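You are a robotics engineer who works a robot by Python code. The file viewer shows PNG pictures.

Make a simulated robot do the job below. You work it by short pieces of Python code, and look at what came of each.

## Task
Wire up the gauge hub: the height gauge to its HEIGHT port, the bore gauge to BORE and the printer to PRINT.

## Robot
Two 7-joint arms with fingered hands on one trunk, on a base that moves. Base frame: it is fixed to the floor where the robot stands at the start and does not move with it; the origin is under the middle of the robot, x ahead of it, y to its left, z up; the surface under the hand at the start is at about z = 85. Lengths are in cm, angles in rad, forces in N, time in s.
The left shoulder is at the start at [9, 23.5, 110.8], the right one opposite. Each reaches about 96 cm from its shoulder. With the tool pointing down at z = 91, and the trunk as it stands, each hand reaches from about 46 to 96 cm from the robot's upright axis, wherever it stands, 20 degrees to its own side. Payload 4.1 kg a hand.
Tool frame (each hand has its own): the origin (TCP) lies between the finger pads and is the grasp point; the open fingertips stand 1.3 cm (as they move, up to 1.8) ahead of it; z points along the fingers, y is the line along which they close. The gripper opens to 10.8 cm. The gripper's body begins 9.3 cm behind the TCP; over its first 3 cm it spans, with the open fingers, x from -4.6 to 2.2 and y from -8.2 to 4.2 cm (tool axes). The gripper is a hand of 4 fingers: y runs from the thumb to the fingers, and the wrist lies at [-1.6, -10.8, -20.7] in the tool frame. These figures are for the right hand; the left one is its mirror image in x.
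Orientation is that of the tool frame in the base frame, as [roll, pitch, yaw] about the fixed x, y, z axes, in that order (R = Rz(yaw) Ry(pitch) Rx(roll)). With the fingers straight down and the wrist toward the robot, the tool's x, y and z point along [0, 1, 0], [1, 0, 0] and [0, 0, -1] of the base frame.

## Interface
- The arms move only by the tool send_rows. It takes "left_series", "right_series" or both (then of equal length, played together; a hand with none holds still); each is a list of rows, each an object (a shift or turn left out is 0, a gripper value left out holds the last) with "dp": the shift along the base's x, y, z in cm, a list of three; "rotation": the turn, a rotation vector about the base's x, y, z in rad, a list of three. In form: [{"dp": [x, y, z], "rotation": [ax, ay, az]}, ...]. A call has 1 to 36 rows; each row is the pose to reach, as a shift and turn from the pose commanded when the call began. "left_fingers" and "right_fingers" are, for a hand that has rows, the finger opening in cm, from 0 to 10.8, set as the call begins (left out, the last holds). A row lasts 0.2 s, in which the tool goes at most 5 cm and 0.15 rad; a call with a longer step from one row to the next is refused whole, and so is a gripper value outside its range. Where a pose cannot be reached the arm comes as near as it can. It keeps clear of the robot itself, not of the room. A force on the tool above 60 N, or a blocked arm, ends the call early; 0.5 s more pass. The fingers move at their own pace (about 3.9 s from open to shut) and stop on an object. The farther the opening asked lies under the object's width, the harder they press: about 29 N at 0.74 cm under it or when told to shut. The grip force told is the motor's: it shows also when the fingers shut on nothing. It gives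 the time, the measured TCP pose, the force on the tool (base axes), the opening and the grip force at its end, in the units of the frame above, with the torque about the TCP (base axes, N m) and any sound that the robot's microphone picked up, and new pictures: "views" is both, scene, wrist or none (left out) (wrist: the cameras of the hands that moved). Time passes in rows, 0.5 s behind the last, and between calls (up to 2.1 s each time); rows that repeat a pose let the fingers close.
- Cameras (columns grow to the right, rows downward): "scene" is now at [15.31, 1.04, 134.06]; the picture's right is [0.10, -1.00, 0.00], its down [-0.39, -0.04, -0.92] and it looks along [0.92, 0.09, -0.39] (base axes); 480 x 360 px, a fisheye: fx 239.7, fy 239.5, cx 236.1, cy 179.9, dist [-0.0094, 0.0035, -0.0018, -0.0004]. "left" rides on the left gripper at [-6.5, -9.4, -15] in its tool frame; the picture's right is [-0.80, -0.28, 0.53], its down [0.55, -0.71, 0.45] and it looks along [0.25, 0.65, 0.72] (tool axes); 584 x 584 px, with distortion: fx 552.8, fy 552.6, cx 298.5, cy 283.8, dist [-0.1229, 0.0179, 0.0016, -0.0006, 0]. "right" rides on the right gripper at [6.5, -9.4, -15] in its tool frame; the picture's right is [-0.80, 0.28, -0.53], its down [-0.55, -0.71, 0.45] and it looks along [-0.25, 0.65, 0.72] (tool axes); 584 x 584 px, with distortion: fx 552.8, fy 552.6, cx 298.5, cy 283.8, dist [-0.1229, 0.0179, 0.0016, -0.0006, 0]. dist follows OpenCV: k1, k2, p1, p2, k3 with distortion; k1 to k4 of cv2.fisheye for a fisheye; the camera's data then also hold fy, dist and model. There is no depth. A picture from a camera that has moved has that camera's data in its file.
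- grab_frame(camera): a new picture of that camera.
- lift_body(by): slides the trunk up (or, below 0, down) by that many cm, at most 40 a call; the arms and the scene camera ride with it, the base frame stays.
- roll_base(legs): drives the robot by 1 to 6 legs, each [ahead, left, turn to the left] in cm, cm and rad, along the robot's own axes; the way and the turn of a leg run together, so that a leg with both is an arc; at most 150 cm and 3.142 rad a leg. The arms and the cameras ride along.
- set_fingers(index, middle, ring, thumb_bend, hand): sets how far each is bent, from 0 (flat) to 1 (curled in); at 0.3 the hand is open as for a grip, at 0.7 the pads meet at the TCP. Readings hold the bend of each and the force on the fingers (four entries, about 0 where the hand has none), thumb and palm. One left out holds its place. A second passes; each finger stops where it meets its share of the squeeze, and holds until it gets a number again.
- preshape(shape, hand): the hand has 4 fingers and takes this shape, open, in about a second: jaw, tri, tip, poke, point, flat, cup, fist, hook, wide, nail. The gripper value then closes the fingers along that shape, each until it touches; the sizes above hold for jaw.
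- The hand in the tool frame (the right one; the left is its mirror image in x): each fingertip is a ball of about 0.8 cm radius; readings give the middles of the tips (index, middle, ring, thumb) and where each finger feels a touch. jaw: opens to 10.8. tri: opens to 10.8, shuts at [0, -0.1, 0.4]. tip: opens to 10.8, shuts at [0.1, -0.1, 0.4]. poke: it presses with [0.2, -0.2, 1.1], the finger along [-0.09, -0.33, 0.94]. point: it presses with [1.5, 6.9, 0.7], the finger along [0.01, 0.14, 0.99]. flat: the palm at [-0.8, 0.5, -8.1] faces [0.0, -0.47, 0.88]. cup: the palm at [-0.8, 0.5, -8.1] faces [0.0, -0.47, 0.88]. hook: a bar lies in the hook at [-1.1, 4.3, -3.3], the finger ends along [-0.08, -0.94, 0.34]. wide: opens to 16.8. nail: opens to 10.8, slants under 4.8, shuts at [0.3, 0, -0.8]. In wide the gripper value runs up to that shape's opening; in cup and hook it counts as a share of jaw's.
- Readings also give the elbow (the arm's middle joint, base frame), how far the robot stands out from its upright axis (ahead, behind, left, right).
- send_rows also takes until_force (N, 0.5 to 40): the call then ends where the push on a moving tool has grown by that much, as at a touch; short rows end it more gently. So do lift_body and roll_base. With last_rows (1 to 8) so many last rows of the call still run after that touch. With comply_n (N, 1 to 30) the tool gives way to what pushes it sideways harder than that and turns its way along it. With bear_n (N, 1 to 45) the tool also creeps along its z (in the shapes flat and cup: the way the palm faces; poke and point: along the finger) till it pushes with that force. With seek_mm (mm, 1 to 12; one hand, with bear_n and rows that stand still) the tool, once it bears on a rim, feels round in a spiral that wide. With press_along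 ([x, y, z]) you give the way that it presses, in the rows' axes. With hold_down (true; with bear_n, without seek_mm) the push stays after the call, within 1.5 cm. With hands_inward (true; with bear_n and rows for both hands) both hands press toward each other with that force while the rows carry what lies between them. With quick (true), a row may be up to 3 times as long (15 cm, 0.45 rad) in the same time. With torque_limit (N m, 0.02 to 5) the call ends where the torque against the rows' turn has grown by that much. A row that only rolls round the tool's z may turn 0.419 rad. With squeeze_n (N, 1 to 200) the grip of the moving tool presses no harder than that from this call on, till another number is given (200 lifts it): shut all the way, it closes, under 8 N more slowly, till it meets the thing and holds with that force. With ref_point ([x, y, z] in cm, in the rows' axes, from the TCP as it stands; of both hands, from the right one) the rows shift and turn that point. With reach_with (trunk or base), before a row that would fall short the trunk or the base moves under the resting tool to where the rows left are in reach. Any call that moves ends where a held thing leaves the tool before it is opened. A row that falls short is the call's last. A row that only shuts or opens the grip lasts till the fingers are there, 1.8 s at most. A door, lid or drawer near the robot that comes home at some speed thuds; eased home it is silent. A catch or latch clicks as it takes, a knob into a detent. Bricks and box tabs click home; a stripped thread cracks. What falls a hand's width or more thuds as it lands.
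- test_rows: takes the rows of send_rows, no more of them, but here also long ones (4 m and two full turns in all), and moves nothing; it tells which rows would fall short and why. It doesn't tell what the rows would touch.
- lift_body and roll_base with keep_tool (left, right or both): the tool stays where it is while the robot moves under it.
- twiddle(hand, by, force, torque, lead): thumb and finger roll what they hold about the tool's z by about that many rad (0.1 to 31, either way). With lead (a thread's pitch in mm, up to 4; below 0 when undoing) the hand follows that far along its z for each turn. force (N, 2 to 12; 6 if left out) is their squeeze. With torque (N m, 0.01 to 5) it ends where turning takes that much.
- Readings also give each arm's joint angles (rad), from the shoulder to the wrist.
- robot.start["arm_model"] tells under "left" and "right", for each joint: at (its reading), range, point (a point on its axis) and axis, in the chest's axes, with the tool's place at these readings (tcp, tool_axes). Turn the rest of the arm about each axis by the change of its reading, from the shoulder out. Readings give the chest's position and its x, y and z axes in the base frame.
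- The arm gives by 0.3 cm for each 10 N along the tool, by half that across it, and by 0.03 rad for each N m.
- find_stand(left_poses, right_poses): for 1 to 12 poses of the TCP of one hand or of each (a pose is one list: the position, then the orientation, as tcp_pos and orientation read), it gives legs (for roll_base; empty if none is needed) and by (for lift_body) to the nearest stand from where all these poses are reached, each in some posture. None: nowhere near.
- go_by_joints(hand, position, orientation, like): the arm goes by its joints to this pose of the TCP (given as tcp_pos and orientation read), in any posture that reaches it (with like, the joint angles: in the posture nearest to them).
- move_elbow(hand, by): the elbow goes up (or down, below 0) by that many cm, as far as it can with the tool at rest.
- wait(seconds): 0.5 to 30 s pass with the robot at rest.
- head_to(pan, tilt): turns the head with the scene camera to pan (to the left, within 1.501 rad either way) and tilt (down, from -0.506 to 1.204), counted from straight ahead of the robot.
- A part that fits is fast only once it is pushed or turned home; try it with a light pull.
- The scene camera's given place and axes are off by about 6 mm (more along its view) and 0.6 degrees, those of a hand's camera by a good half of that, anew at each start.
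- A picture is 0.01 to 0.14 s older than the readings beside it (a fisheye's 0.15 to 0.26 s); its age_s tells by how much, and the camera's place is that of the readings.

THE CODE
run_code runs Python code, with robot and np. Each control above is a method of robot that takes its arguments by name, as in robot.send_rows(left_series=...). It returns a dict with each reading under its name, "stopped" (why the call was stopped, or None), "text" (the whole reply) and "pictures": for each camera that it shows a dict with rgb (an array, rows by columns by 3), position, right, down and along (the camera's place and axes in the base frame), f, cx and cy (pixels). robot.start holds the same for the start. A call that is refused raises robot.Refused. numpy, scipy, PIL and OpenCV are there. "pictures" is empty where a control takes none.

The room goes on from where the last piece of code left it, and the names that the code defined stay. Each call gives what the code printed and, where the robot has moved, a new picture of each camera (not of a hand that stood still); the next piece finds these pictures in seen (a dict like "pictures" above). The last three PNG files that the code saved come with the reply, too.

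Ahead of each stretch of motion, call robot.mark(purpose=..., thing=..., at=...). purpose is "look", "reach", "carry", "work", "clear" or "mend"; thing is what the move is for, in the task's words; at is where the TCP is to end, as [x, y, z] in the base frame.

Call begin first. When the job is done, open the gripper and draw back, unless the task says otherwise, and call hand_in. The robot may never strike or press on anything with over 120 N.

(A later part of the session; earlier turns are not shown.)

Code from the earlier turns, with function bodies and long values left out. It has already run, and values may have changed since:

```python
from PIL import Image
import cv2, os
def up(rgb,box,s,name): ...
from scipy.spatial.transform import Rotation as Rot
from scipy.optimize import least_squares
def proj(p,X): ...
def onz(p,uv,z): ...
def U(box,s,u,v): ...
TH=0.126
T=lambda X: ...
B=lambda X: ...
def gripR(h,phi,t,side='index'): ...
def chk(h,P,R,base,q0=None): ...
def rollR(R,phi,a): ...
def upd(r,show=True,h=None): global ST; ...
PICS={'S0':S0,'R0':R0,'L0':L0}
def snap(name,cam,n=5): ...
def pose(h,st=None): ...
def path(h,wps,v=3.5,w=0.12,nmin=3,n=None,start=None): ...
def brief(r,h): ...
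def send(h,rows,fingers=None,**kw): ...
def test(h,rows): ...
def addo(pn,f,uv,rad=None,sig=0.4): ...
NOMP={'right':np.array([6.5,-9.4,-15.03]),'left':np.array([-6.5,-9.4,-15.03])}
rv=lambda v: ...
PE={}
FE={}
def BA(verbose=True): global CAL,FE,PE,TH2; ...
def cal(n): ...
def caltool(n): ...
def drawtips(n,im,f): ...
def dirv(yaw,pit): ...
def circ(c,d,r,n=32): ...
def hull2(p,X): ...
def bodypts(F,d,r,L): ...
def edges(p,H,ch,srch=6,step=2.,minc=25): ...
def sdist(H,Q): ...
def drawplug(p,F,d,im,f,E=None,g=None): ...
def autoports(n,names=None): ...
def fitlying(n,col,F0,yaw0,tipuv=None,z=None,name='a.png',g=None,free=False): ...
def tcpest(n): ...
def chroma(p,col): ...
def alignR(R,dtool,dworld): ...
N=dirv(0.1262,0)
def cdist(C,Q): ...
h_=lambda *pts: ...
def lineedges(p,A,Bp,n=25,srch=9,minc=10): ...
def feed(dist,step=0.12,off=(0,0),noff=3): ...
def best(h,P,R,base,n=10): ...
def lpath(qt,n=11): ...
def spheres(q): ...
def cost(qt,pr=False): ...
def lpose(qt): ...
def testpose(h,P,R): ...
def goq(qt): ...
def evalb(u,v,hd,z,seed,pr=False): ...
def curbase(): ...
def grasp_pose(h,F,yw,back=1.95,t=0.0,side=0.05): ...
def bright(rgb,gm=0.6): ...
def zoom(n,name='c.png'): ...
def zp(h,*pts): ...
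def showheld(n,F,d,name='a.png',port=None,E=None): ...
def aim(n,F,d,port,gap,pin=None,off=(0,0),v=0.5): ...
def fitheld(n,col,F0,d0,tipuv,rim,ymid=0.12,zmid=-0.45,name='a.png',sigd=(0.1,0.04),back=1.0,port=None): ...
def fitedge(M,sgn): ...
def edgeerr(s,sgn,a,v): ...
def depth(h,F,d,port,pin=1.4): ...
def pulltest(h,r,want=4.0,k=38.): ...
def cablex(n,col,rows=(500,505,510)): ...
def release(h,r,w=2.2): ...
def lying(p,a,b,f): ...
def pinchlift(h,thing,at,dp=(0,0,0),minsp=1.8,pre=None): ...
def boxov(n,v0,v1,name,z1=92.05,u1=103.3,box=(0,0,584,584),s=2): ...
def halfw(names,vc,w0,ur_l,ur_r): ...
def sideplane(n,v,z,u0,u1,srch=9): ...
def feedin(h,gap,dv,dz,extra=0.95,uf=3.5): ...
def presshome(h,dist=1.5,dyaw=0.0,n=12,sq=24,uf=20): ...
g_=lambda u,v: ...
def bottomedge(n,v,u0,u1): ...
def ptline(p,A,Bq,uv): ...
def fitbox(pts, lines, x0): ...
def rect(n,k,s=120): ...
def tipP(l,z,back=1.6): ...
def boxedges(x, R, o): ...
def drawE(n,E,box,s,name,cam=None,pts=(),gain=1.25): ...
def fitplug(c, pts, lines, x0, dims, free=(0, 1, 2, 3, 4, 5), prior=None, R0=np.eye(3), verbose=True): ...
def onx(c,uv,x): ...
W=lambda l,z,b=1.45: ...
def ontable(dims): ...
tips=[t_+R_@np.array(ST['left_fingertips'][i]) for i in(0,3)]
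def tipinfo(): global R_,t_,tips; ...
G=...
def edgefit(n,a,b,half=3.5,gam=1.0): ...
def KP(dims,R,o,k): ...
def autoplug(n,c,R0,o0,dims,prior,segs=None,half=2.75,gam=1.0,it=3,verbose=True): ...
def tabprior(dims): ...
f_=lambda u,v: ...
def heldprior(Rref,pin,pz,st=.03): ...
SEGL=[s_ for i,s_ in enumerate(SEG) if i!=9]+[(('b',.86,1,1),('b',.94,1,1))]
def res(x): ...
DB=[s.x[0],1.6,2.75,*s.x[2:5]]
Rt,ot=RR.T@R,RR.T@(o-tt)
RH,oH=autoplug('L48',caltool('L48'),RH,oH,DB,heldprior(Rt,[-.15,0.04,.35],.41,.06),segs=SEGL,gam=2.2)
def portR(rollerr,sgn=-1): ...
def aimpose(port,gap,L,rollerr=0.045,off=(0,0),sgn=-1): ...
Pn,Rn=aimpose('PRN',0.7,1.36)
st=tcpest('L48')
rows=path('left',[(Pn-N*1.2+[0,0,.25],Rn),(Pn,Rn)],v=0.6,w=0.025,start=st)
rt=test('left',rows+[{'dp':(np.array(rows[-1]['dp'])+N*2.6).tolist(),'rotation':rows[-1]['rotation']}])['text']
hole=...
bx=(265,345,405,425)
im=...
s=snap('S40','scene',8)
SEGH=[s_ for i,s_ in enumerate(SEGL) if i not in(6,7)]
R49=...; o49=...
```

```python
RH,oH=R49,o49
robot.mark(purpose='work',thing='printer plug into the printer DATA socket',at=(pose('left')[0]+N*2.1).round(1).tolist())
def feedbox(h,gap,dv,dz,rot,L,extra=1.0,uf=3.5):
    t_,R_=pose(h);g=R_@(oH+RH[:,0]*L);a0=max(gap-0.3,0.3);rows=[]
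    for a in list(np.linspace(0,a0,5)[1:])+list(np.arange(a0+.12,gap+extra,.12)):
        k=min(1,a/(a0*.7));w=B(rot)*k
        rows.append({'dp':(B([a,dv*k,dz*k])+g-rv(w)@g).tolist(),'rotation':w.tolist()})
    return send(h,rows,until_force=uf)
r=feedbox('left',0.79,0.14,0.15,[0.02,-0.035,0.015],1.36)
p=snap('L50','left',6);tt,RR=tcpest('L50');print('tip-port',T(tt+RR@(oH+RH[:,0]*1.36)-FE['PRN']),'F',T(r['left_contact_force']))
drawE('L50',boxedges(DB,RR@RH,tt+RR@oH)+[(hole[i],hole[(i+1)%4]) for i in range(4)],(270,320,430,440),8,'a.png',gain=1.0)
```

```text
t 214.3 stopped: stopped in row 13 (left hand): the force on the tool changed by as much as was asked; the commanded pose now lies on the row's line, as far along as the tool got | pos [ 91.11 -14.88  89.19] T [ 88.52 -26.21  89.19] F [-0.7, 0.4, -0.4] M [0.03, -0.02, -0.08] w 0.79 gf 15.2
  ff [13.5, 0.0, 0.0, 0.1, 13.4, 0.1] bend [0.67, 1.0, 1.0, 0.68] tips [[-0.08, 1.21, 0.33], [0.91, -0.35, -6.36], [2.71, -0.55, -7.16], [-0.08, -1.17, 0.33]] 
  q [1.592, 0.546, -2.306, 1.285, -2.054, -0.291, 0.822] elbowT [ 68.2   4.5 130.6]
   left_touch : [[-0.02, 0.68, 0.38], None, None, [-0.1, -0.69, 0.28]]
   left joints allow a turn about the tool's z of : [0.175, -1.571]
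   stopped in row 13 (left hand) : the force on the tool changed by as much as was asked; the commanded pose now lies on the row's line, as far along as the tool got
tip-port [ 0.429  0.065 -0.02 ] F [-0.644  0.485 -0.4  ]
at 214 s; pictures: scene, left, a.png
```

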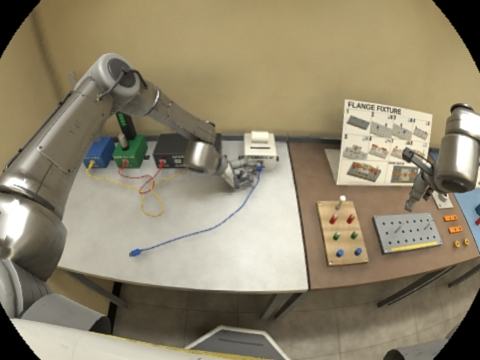

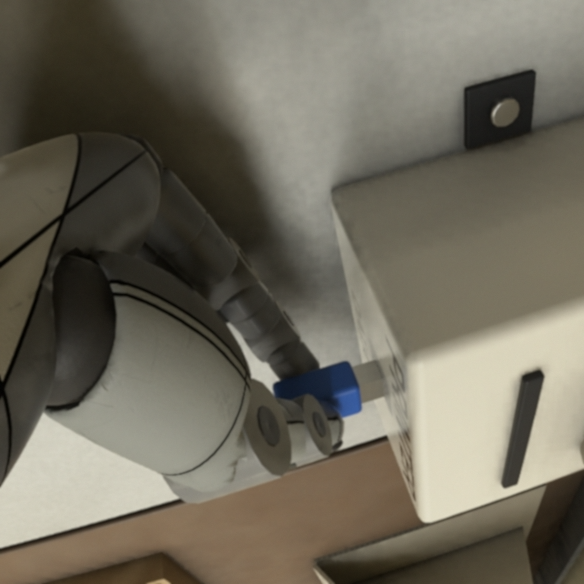

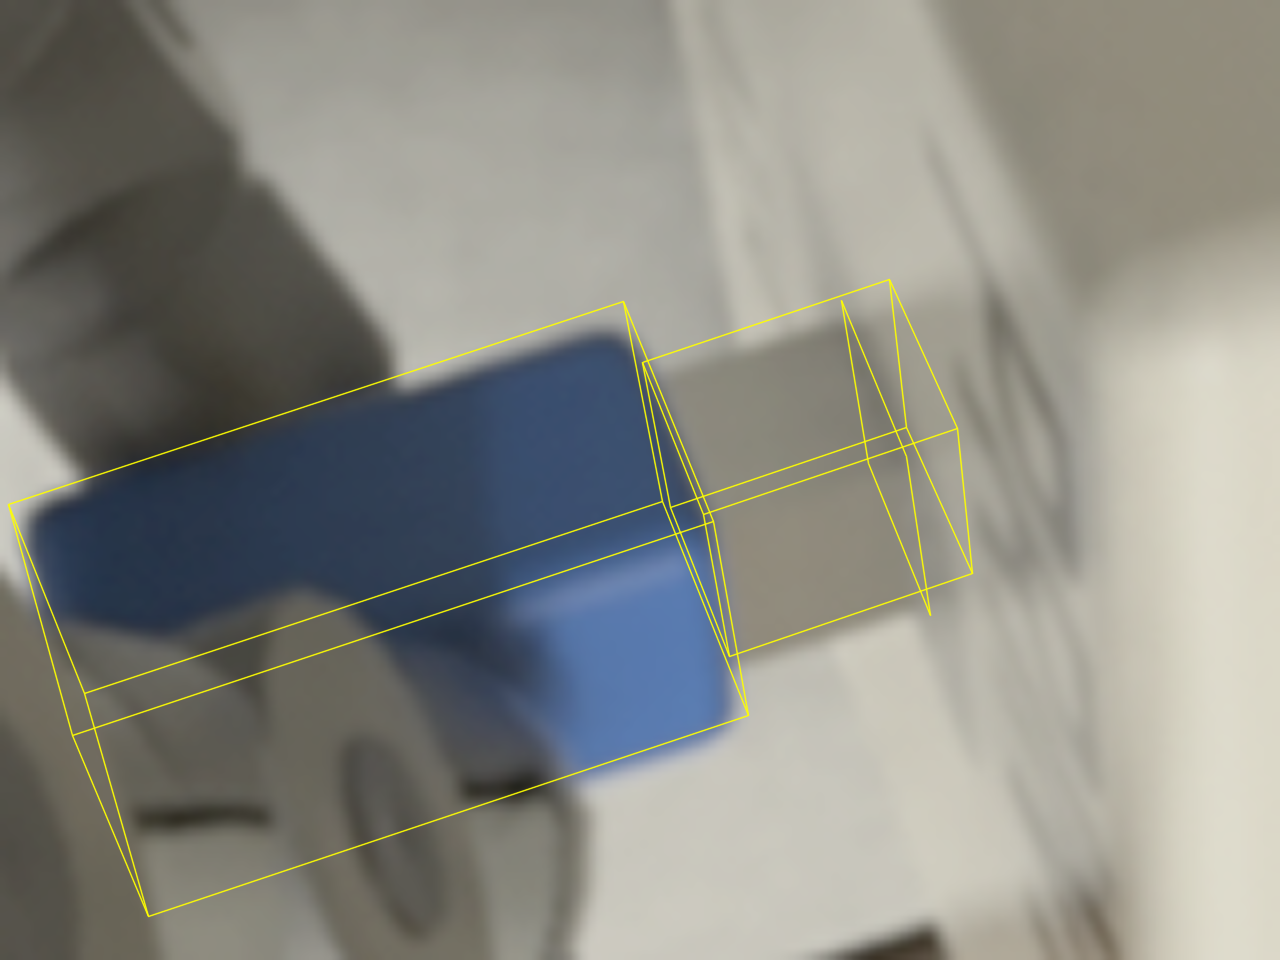

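```python
rows=[{'dp':B([1.6*(i+1)/13,-0.05*min(1,(i+1)/4),0]).tolist()} for i in range(13)]
r=send('left',rows,fingers=0,squeeze_n=24,until_force=20)
p=snap('L51','left',6);tt,RR=tcpest('L51');print('tip-port',T(tt+RR@(oH+RH[:,0]*1.36)-FE['PRN']),'F',T(r['left_contact_force']),r.get('heard'))
drawE('L51',[(hole[i],hole[(i+1)%4]) for i in range(4)],(250,320,410,440),8,'a.png',gain=1.0)
```

```text
t 217.1 stopped: None | pos [ 92.08 -14.96  89.09] T [ 89.47 -26.41  89.09] F [-14.7, -1.0, 0.0] M [-0.02, -0.02, -0.05] w 0.78 gf 24.1
  ff [22.8, 0.1, 0.0, 0.0, 22.2, 0.1] bend [0.67, 1.0, 1.0, 0.68] tips [[-0.08, 1.21, 0.33], [0.91, -0.35, -6.36], [2.71, -0.55, -7.16], [-0.12, -1.06, 0.3]] 
  q [1.592, 0.522, -2.314, 1.236, -2.136, -0.314, 0.923] elbowT [ 68.4   3.8 130.3]
   left_touch : [[-0.13, 0.72, 0.41], None, None, [-0.08, -0.61, 0.27]]
   left joints allow a turn about the tool's z of : [0.873, -1.396]
   heard : snap
tip-port [ 1.454 -0.082 -0.084] F [-14.709   0.855   0.   ] snap
at 217 s; pictures: scene, left, a.png
```

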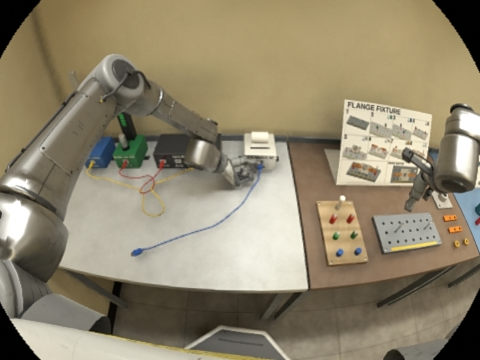

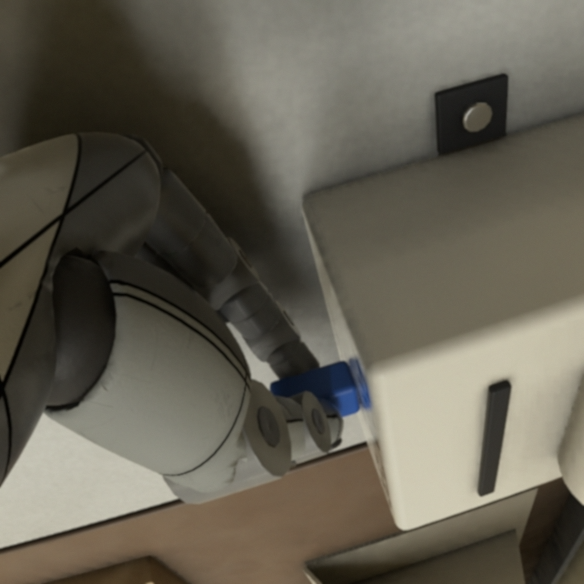

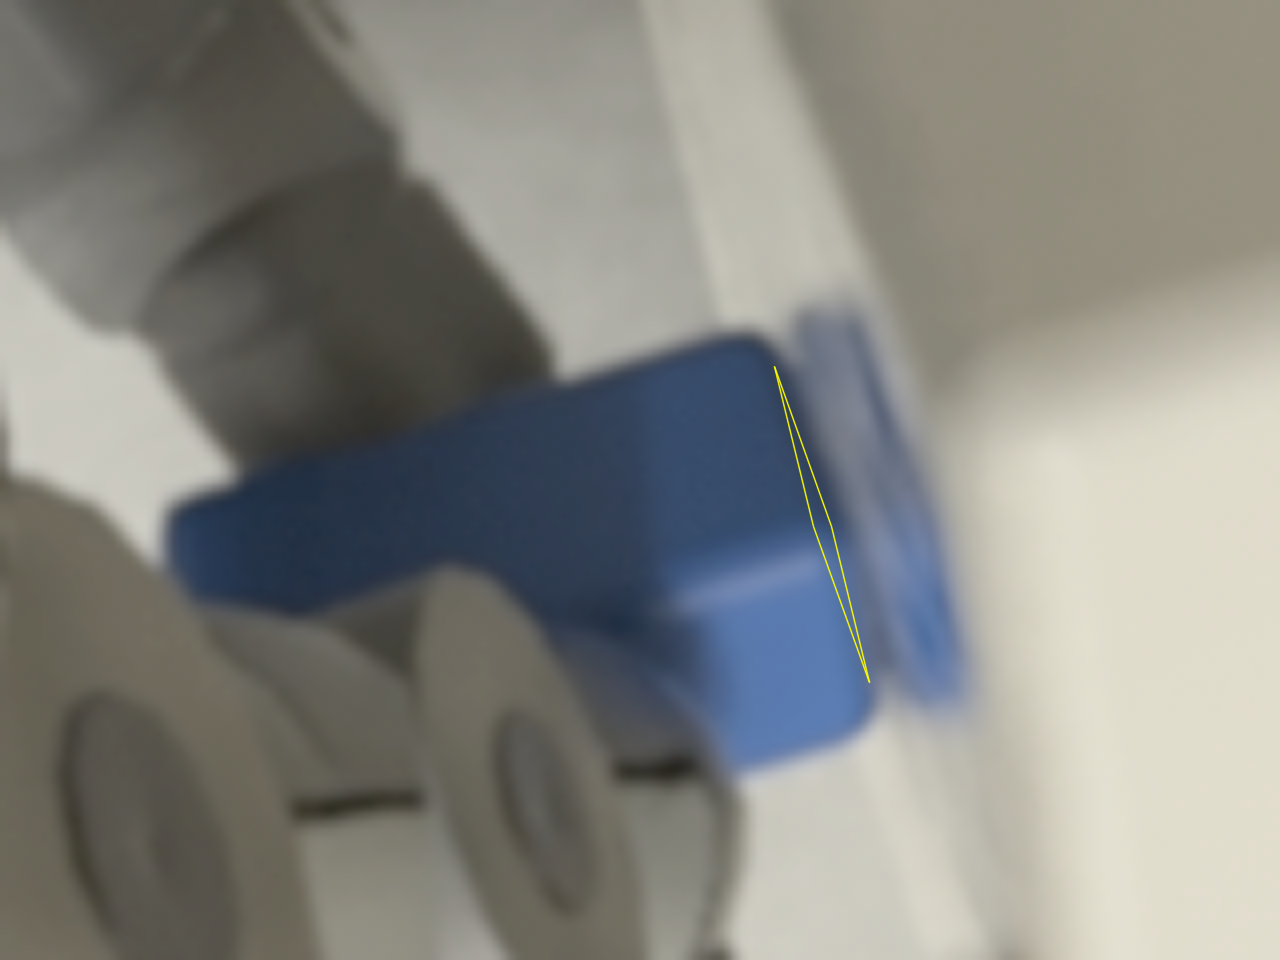

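```python
r=pulltest('left',r,want=4.0,k=24)
p=snap('L52','left',5);tt,RR=tcpest('L52');print('tip-port',T(tt+RR@(oH+RH[:,0]*1.36)-FE['PRN']),'F',T(r['left_contact_force']),r.get('left_mean force'))
drawE('L52',[],(250,320,410,440),8,'a.png',gain=1.0)
s=snap('S41','scene',10);up(s['rgb'],(120,235,170,270),24,'b.png')
```

```text
t 218.5 stopped: None | pos [ 91.89 -14.93  89.18] T [ 89.29 -26.36  89.18] F [1.0, -0.1, -0.2] M [0.0, -0.05, 0.0] w 0.78 gf 24.6
  ff [23.0, 0.0, 0.1, 0.1, 22.3, 0.1] bend [0.67, 1.0, 1.0, 0.68] tips [[-0.15, 1.08, 0.4], [0.91, -0.35, -6.36], [2.71, -0.55, -7.16], [-0.12, -1.06, 0.3]] 
  q [1.587, 0.538, -2.293, 1.257, -2.122, -0.29, 0.892] elbowT [ 68.1   4.5 130.3]
   left_mean force : [0.17, -0.17, -0.58]
   left_touch : [[-0.05, 0.64, 0.42], None, None, [-0.06, -0.6, 0.27]]
   right_mean force : [0.01, -0.07, 0.21]
   left joints allow a turn about the tool's z of : [0.175, -1.571]
tip-port [ 1.325 -0.02   0.002] F [ 0.98  -0.225 -0.2  ] [0.17, -0.17, -0.58]
at 219 s; pictures: scene, a.png, b.png
```

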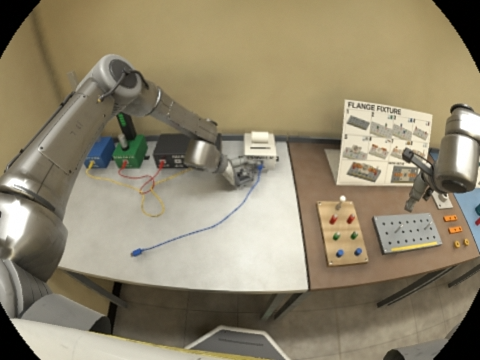

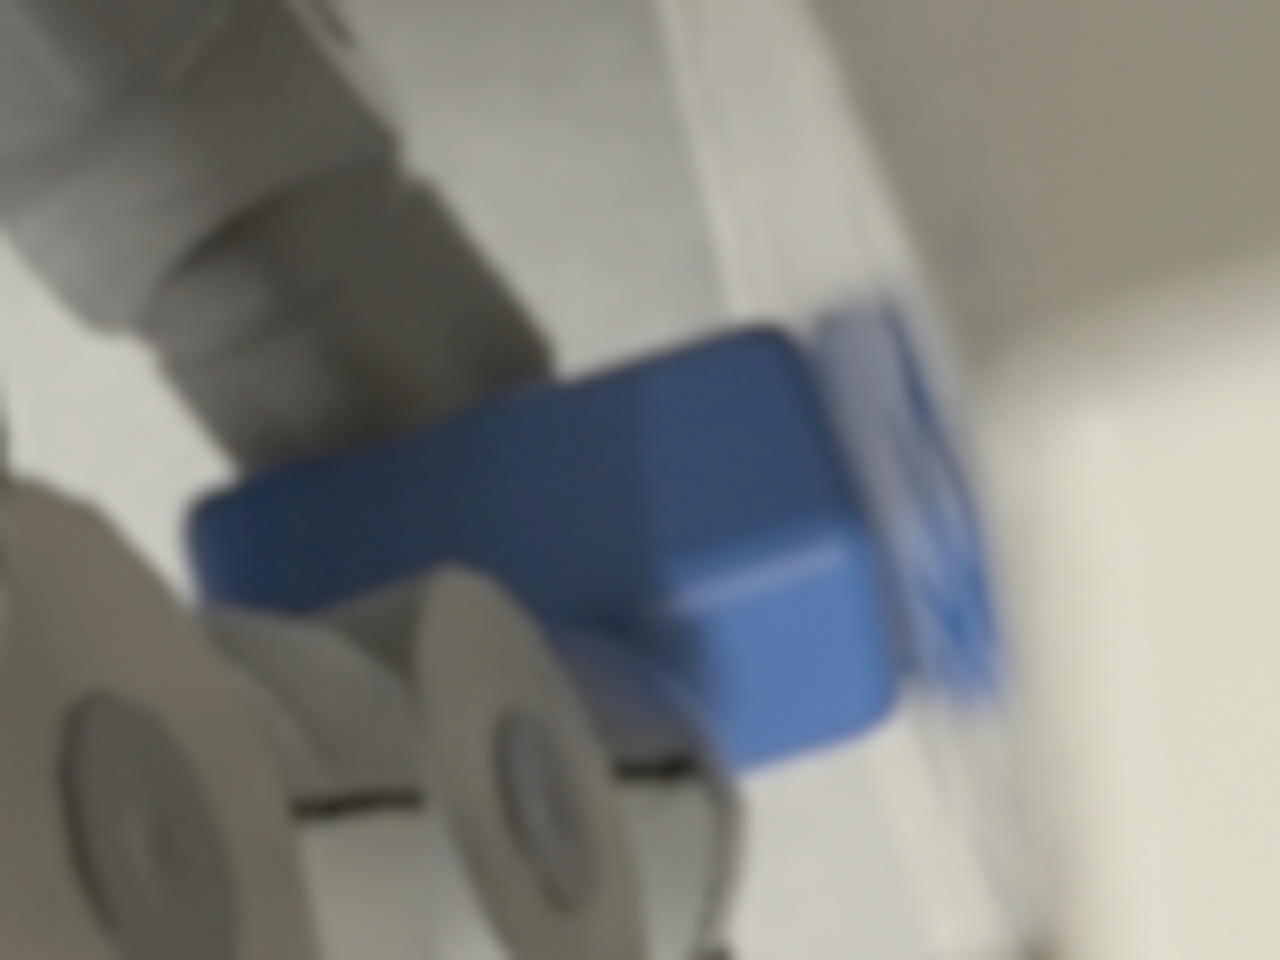

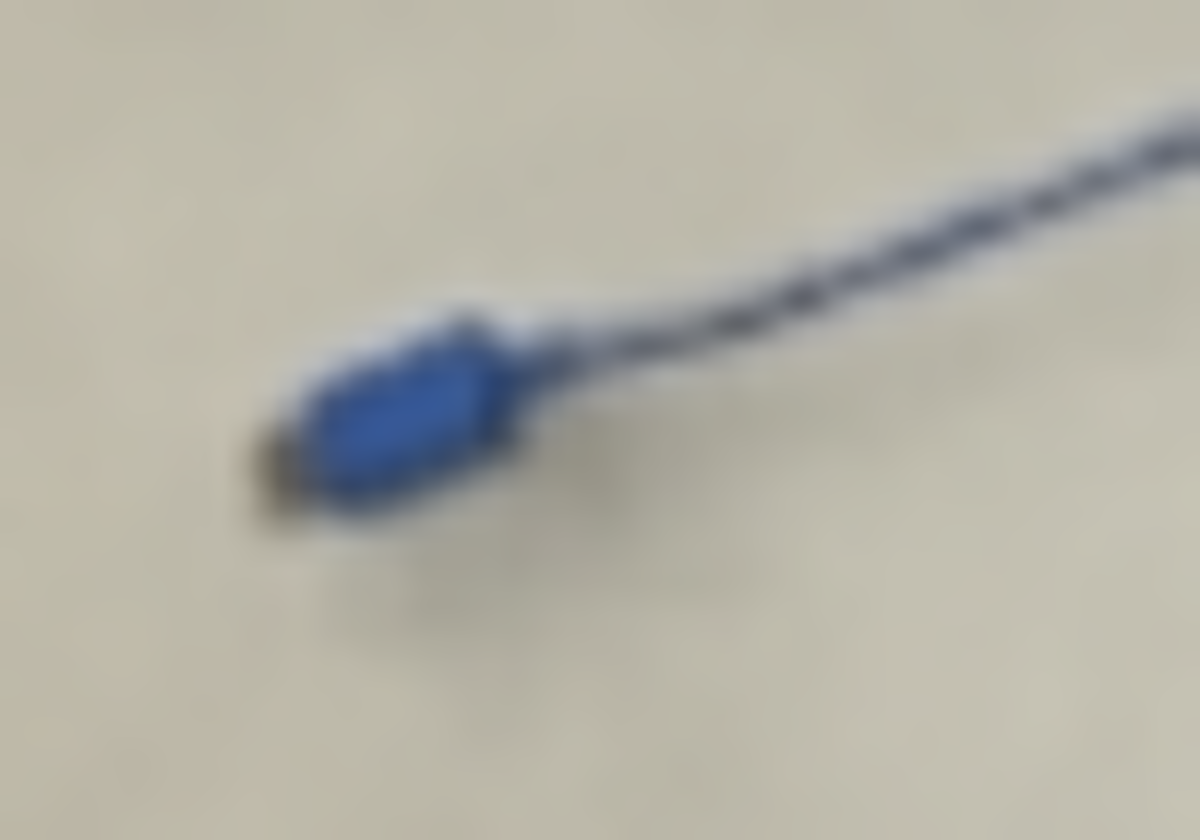

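```python
r=send('left',[{'dp':(-N*a).tolist()} for a in (.1,.2,.2,.2)])
p=snap('L53','left',4);print('F',T(r['left_contact_force']),r.get('left_mean force'))
drawE('L53',[],(250,320,410,440),5,'a.png',gain=1.0)
from scipy.ndimage import gaussian_filter
from scipy.optimize import minimize
DA=[0.82,1.62,2.75,.47,1.22,.8]
def silfit(n,uv0,yaw0,rolls):
    c=cal(n);im=PICS[n]['rgb'].astype(float);u0,v0=int(uv0[0])-11,int(uv0[1])-9;sub=im[v0:v0+19,u0:u0+23]
    bg=np.median(sub.reshape(-1,3),0);Y=(sub/bg)@[.3,.59,.11];a=1-Y**1.0
    X0=onz(c,np.array(uv0,float),85.6);out=[]
    def mask(P):
        m=np.zeros((19*12,23*12),np.uint8);q=((proj(c,np.array(P))-[u0,v0]+.5)*12-.5)*16
        cv2.fillConvexPoly(m,cv2.convexHull(q.round().astype(np.int32)),255,cv2.LINE_AA,4);return m/255.
    for ro in rolls:
        def res(x):
            R=rv([0,0,x[2]])@rv([ro,0,0]);o=np.array([x[0],x[1],85.03+(abs(np.sin(ro))*DA[0]+abs(np.cos(ro))*DA[1])/2])
            bx=lambda x0,x1,w,h,w1=None,h1=None:[o+R@[xx,s1*ww/2,s2*hh/2] for xx,ww,hh in((x0,w,h),(x1,w1 or w,h1 or h)) for s1 in(-1,1) for s2 in(-1,1)]
            mb=mask(bx(-1.35,1.35,DA[0]-.06,DA[1]-.06));ms=mask(bx(1.35,2.3,.47,1.2))*(1-mb);mt=mask(bx(-1.35,-2.4,.5,.5,.32,.32))*(1-mb);mc=mask(bx(-2.4,-4.5,.25,.25))
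            A=[]
            for m in (mb+mt,ms,mc):
                m=m.reshape(19,12,23,12).mean((1,3));g1=gaussian_filter(m,x[3]);A.append((g1+x[4]*(g1-gaussian_filter(g1,1.2))).ravel())
            A=np.array(A).T;co=np.linalg.lstsq(A,a.ravel(),rcond=None)[0];res.co=co;return A@co-a.ravel()
        s=least_squares(res,[X0[0],X0[1],yaw0,.6,.5],diff_step=None,x_scale=1,method='trf',jac=lambda x:np.stack([(res(x+e*.03)-res(x-e*.03))/.06 for e in np.eye(5)],1),max_nfev=15)
        res(s.x);print(n,'roll',ro,s.x.round(2),T([*s.x[:2],0]),'cost',round(2*s.cost,3),res.co.round(2));out.append(s.x)
    return out
o1=silfit('S35',(39.5,247.5),1.89,[0,.8,-.8,1.571])
o2=silfit('S41',(136.4,251.9),2.15,[0,.4,.8,-.4,-.8,1.571])
```

```text
t 219.4 stopped: None | pos [ 91.86 -14.95  89.19] T [ 89.25 -26.38  89.19] F [4.4, 0.3, -0.2] M [0.0, -0.02, -0.04] w 0.78 gf 24.1
  ff [22.9, 0.0, 0.0, 0.0, 22.5, 0.0] bend [0.67, 1.0, 1.0, 0.68] tips [[-0.15, 1.08, 0.4], [0.91, -0.35, -6.36], [2.71, -0.55, -7.16], [-0.12, -1.06, 0.3]] 
  q [1.587, 0.541, -2.29, 1.262, -2.121, -0.284, 0.887] elbowT [ 68.4   4.5 130.3]
   left_mean force : [3.93, 0.59, -0.49]
   left_touch : [[-0.08, 0.65, 0.4], None, None, [-0.07, -0.57, 0.35]]
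   right_mean force : [0.53, 0.16, 0.09]
   left joints allow a turn about the tool's z of : [0.175, -1.571]
F [ 4.403 -0.255 -0.2  ] [3.93, 0.59, -0.49]
S35 roll 0 [45.8  55.31  1.84  0.62  0.05] [52.392 49.115  0.   ] cost 8.649 [ 0.56  0.31 -0.03]
S35 roll 0.8 [45.98 54.48  1.82  1.62  4.43] [52.459 48.271  0.   ] cost 8.825 [ 0.34  0.78 -0.28]
S35 roll -0.8 [45.78 55.15  1.63  0.91  0.93] [52.352 48.96   0.   ] cost 8.532 [0.5  0.49 0.33]
S35 roll 1.571 [45.84 55.56  1.65  1.35  3.72] [52.462 49.357  0.   ] cost 8.816 [0.37 0.46 0.36]
S41 roll 0 [55.53 15.9   2.2   1.03 -0.69] [57.086  8.8    0.   ] cost 1.712 [0.71 0.75 0.72]
S41 roll 0.4 [55.48 15.9   2.2   0.6  -0.57] [57.04   8.803  0.   ] cost 1.447 [0.61 0.56 0.67]
S41 roll 0.8 [55.51 15.92  2.19  0.6  -0.6 ] [57.071  8.817  0.   ] cost 1.463 [0.62 0.56 0.81]
S41 roll -0.4 [55.23 16.2   2.15  1.23 -1.48] [56.832  9.126  0.   ] cost 1.951 [1.19 0.15 1.04]
S41 roll -0.8 [55.35 16.11  2.15  1.63 -0.58] [56.939  9.022  0.   ] cost 1.92 [0.97 0.49 0.93]
S41 roll 1.571 [55.65 16.2   2.19  0.58 -0.57] [57.24   9.075  0.   ] cost 1.433 [0.61 0.54 0.71]
at 219 s; pictures: scene, a.png
```

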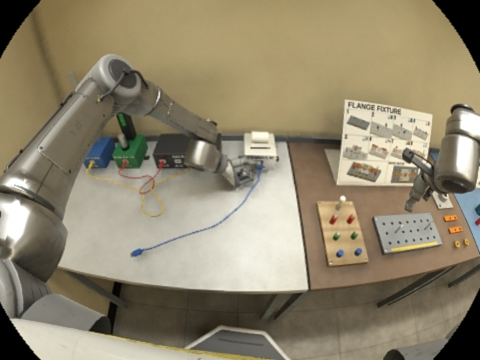

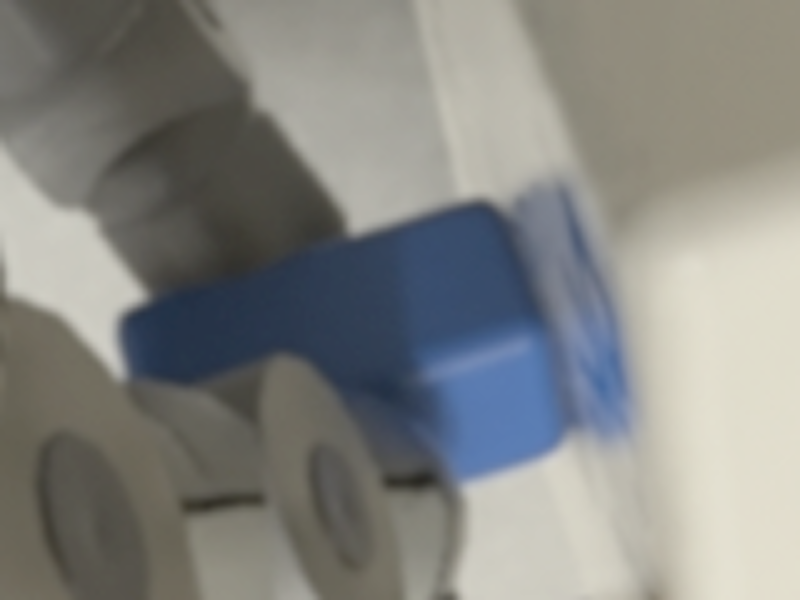

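```python
p0,R0_=pose('left')
robot.mark(purpose='clear',thing='printer plug',at=(p0+B([-0.8,3,0.4])).round(1).tolist())
r=release('left',r,2.3)
p0,R0_=pose('left')
ywA=2.19;cA=np.array([55.62,16.1,85.03]);Ph=cA-dirv(ywA,0)*0.4+[0,0,4.6];Rh=gripR('left',ywA,0.3)
wps=[(p0+B([-0.7,2.8,0.2]),R0_),(p0+B([-3,5.5,4.5]),R0_),(B([72,-8,98]),G(0.95,-0.6)),(Ph+B([2,-2,3.5]),gripR('left',ywA-.12,0.3)),(Ph,Rh)]
rows=path('left',wps,n=33)
d=np.diff(np.array([np.r_[x['dp'],x['rotation']] for x in rows]),axis=0);print(np.linalg.norm(d[:,:3],axis=1).max(),np.linalg.norm(d[:,3:],axis=1).max(),[T(x['dp']).round(2) for x in rows[:6]])
rt=test('left',rows)['text']
print(chk('left',Ph,Rh,curbase(),[0.99,1.5,-1.9,1.3,-1.25,1.5,0.1])[:3])
if 'every row is in reach' in rt and r['left_grip_width']>1.8:
    robot.mark(purpose='reach',thing='hub plug of the printer lead',at=(Ph-[0,0,4.2]).round(1).tolist())
    r=send('left',rows)
    p=snap('L54','left',8);s=snap('S42','scene',6)
    Image.fromarray(bright(p['rgb'],.7)).resize((1168,1168),Image.BICUBIC).save('a.png')
    Image.fromarray(s['rgb']).resize((1440,1080),Image.BICUBIC).save('b.png')
```

```text
t 220.5 stopped: None | pos [ 91.89 -14.91  89.27] T [ 89.29 -26.34  89.27] F [-0.1, 0.0, 2.4] M [0.06, 0.06, 0.0] w 2.33 gf 0.0
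  ff [3.0, 0.1, 0.1, 0.0, 0.0, 0.0] bend [0.62, 0.98, 1.0, 0.62] tips [[0.03, 1.81, 0.36], [0.93, -0.37, -6.0], [2.69, -0.53, -6.7], [0.16, -1.95, 0.35]] 
  q [1.588, 0.538, -2.292, 1.26, -2.122, -0.288, 0.89] elbowT [ 68.2   4.5 130.6]
   left_mean force : [0.75, 0.41, -0.15]
   left_touch : [[-0.18, 4.31, -3.76], None, None, None]
   right_mean force : [0.15, 0.03, 0.29]
   left joints allow a turn about the tool's z of : [0.175, -1.571]
2.7544497145527997 0.1421869663506469 [array([-0.13,  0.76,  0.01]), array([-0.39,  1.93,  0.09]), array([-0.87,  3.12,  0.34]), array([-1.68,  4.19,  2.  ]), array([-2.78,  5.27,  4.28]), array([-4.01,  6.53,  5.1 ])]
33 rows: every row is in reach
left fingertips at the last pose, as now bent (base frame): [[54.2, 14.8, 89.1], [57.6, 13.8, 95.0], [58.9, 12.4, 95.1], [57.4, 16.9, 89.2]]
(array([ 1.016,  1.251, -1.576,  1.765, -1.17 ,  1.415,  1.277]), np.float64(5.4577823134626213e-14), np.float64(0.5918375047838067))
t 228.2 stopped: None | pos [55.66 15.65 89.57] T [57.19  8.53 89.57] F [-0.5, -0.3, 0.8] M [0.03, 0.02, 0.03] w 2.16 gf 0.1
  ff [0.0, 0.0, 0.0, 0.0, 0.0, 0.1] bend [0.6, 0.93, 0.95, 0.61] tips [[-0.02, 1.89, 0.48], [0.9, -0.53, -5.08], [2.69, -0.84, -5.88], [0.08, -2.04, 0.29]] 
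  q [1.442, 1.196, -2.187, 1.81, -0.934, 1.124, 1.127] elbowT [ 58.8  27.6 133. ]
   left joints allow a turn about the tool's z of : [4.538, -1.222]
at 228 s; pictures: scene, left, a.png, b.png
```

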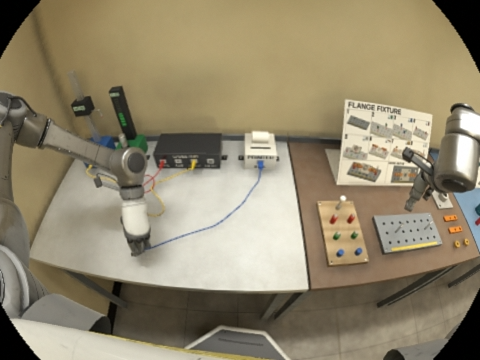

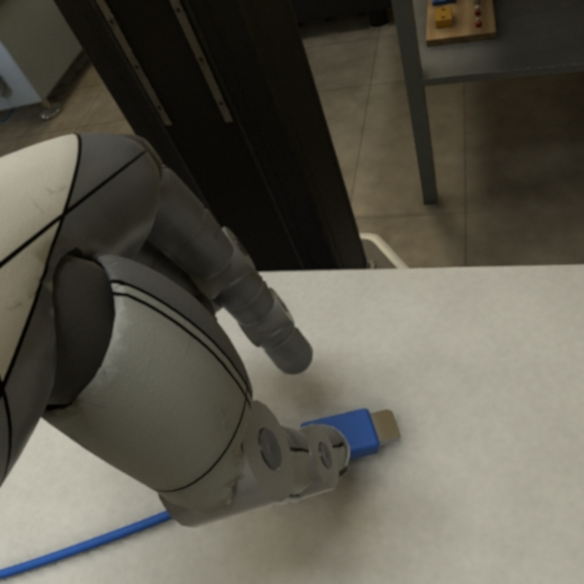

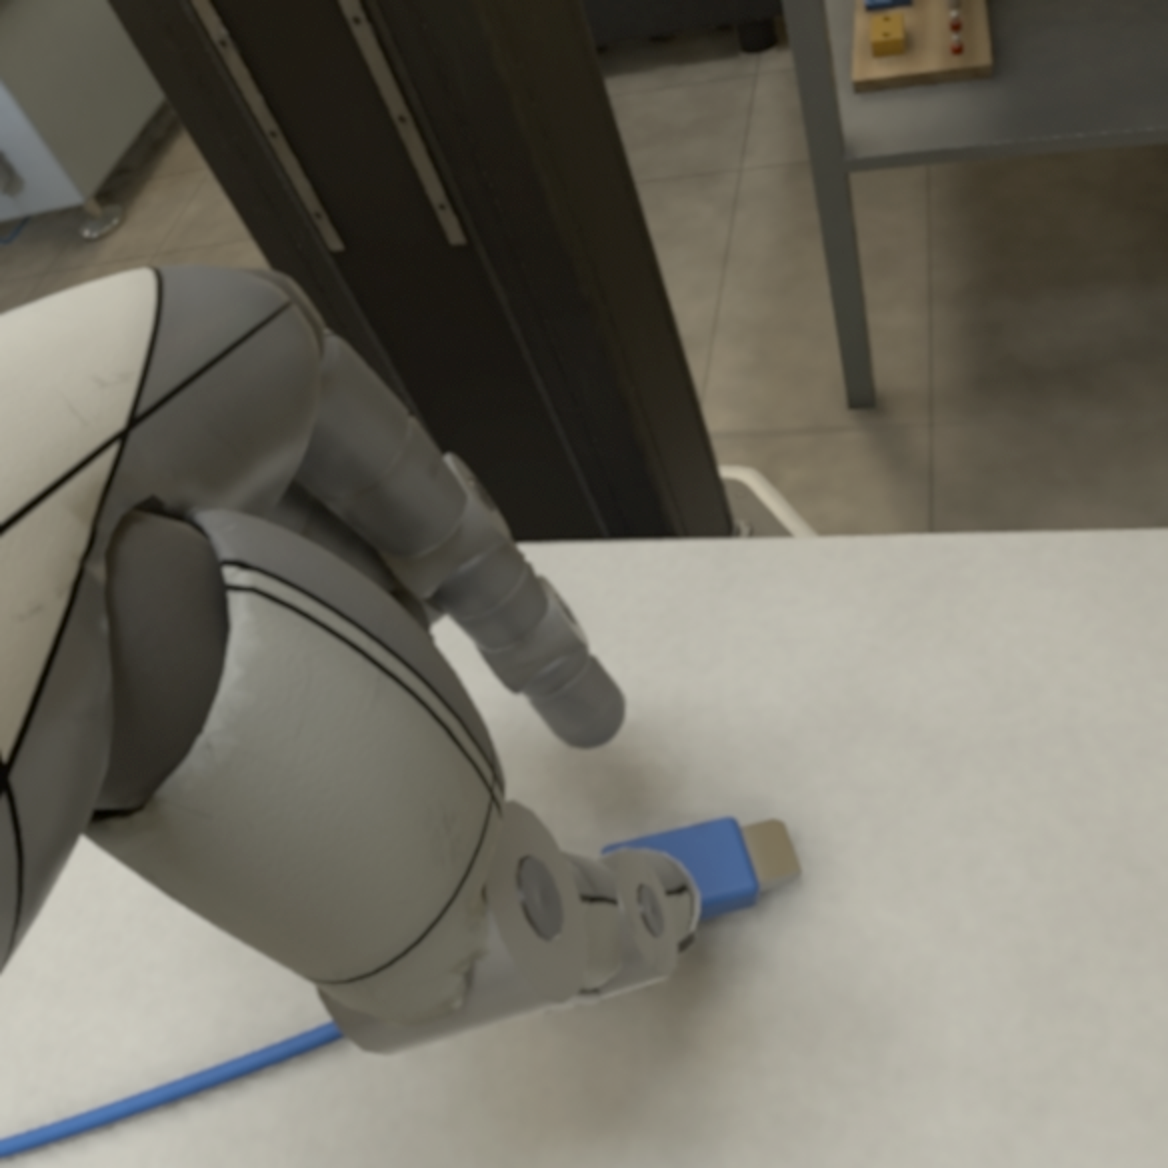

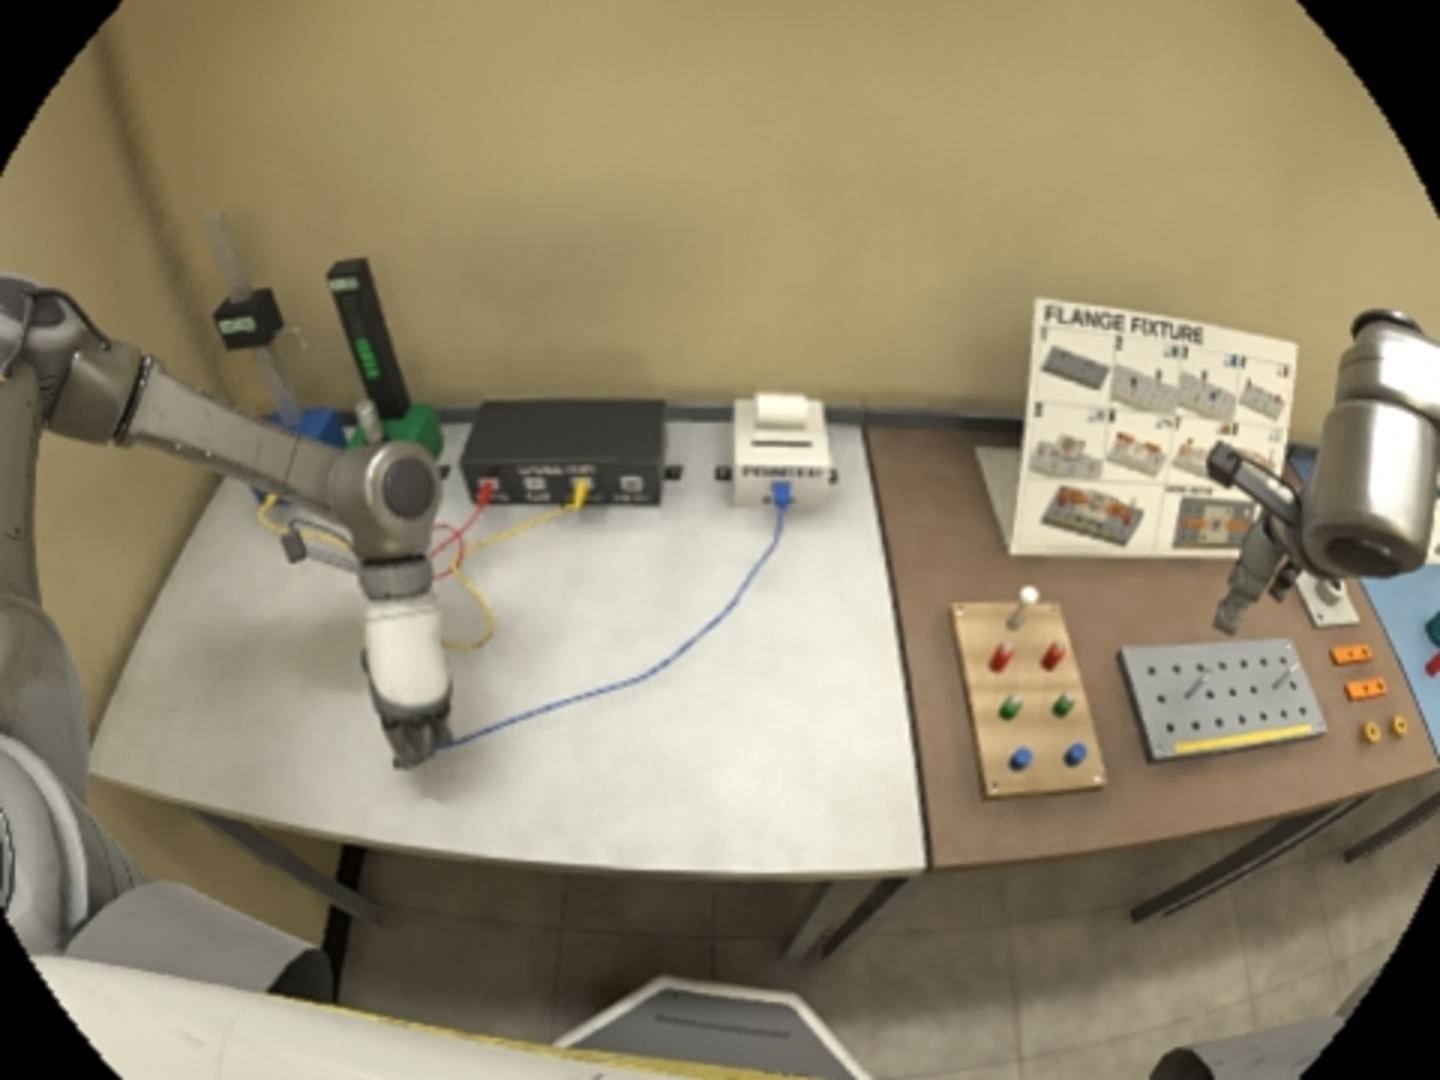

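```python
r=upd(robot.preshape(shape='nail',hand='left'));brief(r,'left')
p=snap('L55','left',8)
box=(265,390,415,490)
up(bright(p['rgb'],.9),box,9,'a.png')
```

```text
t 229.1 stopped: None | pos [55.67 15.64 89.57] T [57.19  8.52 89.57] F [0.7, -0.1, 0.6] M [-0.03, 0.02, -0.01] w 10.42 gf 0.1
  ff [0.1, 0.0, 0.0, 0.0, 0.0, 0.0] bend [0.3, 0.93, 0.95, 0.32] tips [[0.03, 6.06, 0.3], [0.79, -0.43, -5.12], [2.69, -0.84, -5.88], [0.69, -6.04, 0.14]] 
  q [1.442, 1.196, -2.187, 1.81, -0.934, 1.124, 1.127] elbowT [ 58.8  27.6 133. ]
at 229 s; pictures: scene, left, a.png
```

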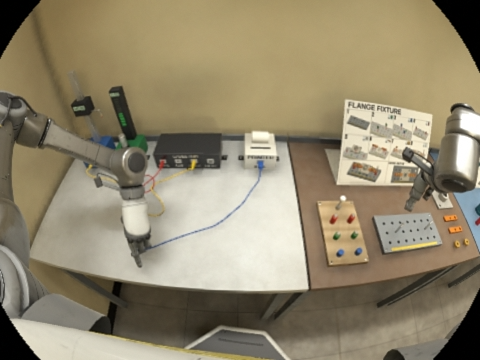

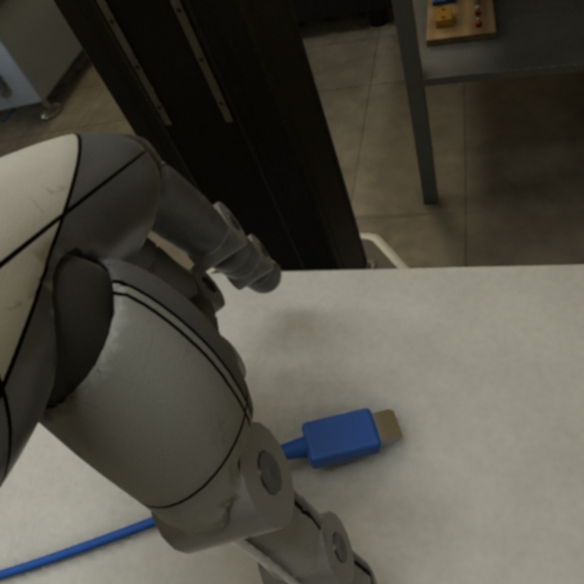

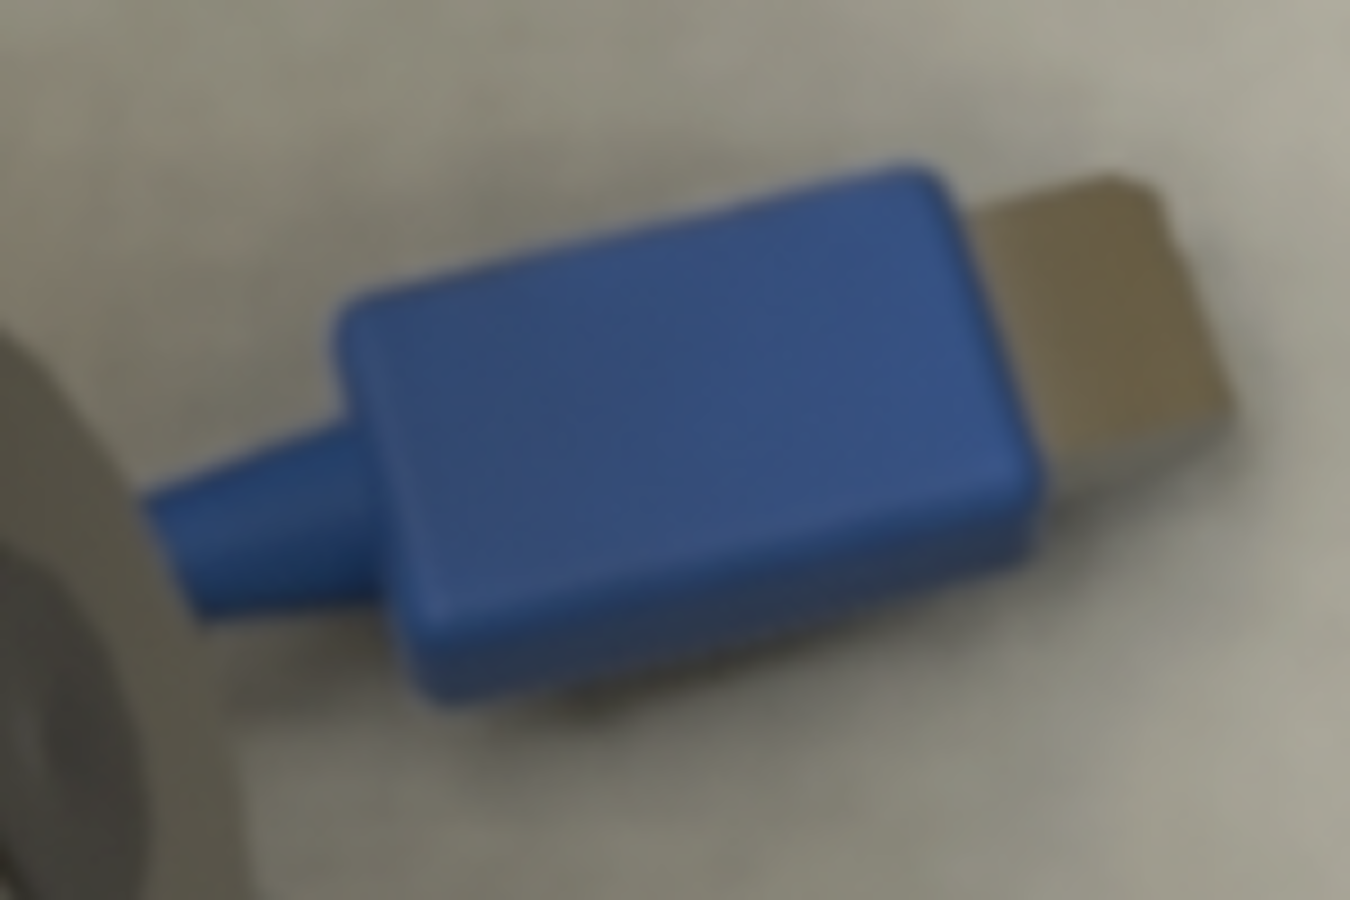

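```python
f_=lambda u,v:U(box,9,u,v)
DA=[1.6,0.8,2.75,1.2,.45,.75]
pt=[(('s',1,1,1),(1115,172)),(('s',1,-1,1),(1200,422))]
ln=[(('s',-1,1),(1060,457)),(('s',1,1),(980,205)),(('b',1,1),(380,285)),(('b',1,1),(880,160)),(('b',-1,-1),(470,708)),(('b',-1,-1),(1000,573))]
x=fitplug(cal('L55'),pt,ln,[55,17,85.45,0,0,0],DA,free=(0,1,5),R0=rv([0,0,ywA]))
SEGA=[(('s',.2,1,1),('s',.8,1,1)),(('s',.2,-1,1),('s',.8,-1,1)),(('b',.08,1,1),('b',.3,1,1)),(('b',.7,1,1),('b',.92,1,1)),(('b',.08,-1,-1),('b',.25,-1,-1)),
      (('b',0,.7,1),('b',0,.2,1)),(('b',0,.2,1),('b',0,-.2,1)),(('b',0,-.2,1),('b',0,-.7,1))]
RA,oA=autoplug('L55',cal('L55'),rv([0,0,ywA+x[5]]),x[:3],DA,lambda R,o:tabprior(DA)(R,o)+[R[2,1]/.005],segs=SEGA,gam=2.2)
print(Rot.from_matrix(RA).as_euler('xyz'),oA)
drawE('L55',boxedges(DA,RA,oA),box,8,'b.png',gain=1.0)
ywB=np.arctan2(RA[1,0],RA[0,0]);dB=dirv(ywB,0);lB=np.array([-dB[1],dB[0],0]);oB=np.array([oA[0],oA[1],85.03])
Rk=rollR(gripR('left',ywB,0.12),ywB,0.02)
Pk=oB-dB*1.65+[0,0,1.15]-Rk@np.array([-0.15,0.03,-0.8]);print(T(Pk))
p0,R0_=pose('left')
rows=path('left',[(Pk+[0,0,1.9],Rk)],n=13);rot=rows[-1]['rotation']
rows+=[{'dp':(Pk+[0,0,z]-p0).round(4).tolist(),'rotation':rot} for z in (1.6,1.2,.8,.45,.2,0,-.1,-.2,-.3,-.4,-.5)]
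r=send('left',rows,fingers=2.6,squeeze_n=14,until_force=2.5)
p=snap('L56','left',5);tipinfo()
drawE('L56',boxedges(DA,RA,oA),(200,260,420,480),5,'a.png',pts=tips)
```

```text
[54.848 17.383 85.45   0.     0.    -0.171] rms 1.13
L55 res px [ 0.1 -0.1 -0.4 -0.1  1.5 -0.6  0.4  0. ] prior [-0.1  0.5  0.1]
[0.001 0.    1.998] [54.829 17.43  85.465]
[57.104  8.779 85.367]
t 234.6 stopped: stopped in row 24 (left hand): the force on the tool changed by as much as was asked; the commanded pose now lies on the row's line, as far along as the tool got | pos [55.78 16.04 85.05] T [57.35  8.9  85.05] F [-0.1, 1.1, 2.2] M [0.02, -0.02, -0.01] w 2.59 gf 0.0
  ff [0.0, 0.0, 0.0, 0.1, 1.6, 0.0] bend [0.7, 0.93, 0.95, 0.29] tips [[-0.19, 2.04, -0.78], [0.79, -0.43, -5.12], [2.73, -0.75, -6.01], [-0.01, -2.11, -0.89]] 
  q [1.326, 1.189, -2.138, 1.766, -0.988, 1.068, 0.853] elbowT [ 58.3  28.4 129.8]
   left_touch : [None, None, None, [0.5, -1.45, 0.0]]
   left joints allow a turn about the tool's z of : [3.142, -3.142]
   stopped in row 24 (left hand) : the force on the tool changed by as much as was asked; the commanded pose now lies on the row's line, as far along as the tool got
[-1.57  1.73  0.86]
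[-1.75 -2.42  0.86]
touch [-2.15 -1.74 -0.07]
at 235 s; pictures: scene, left, b.png, a.png
```

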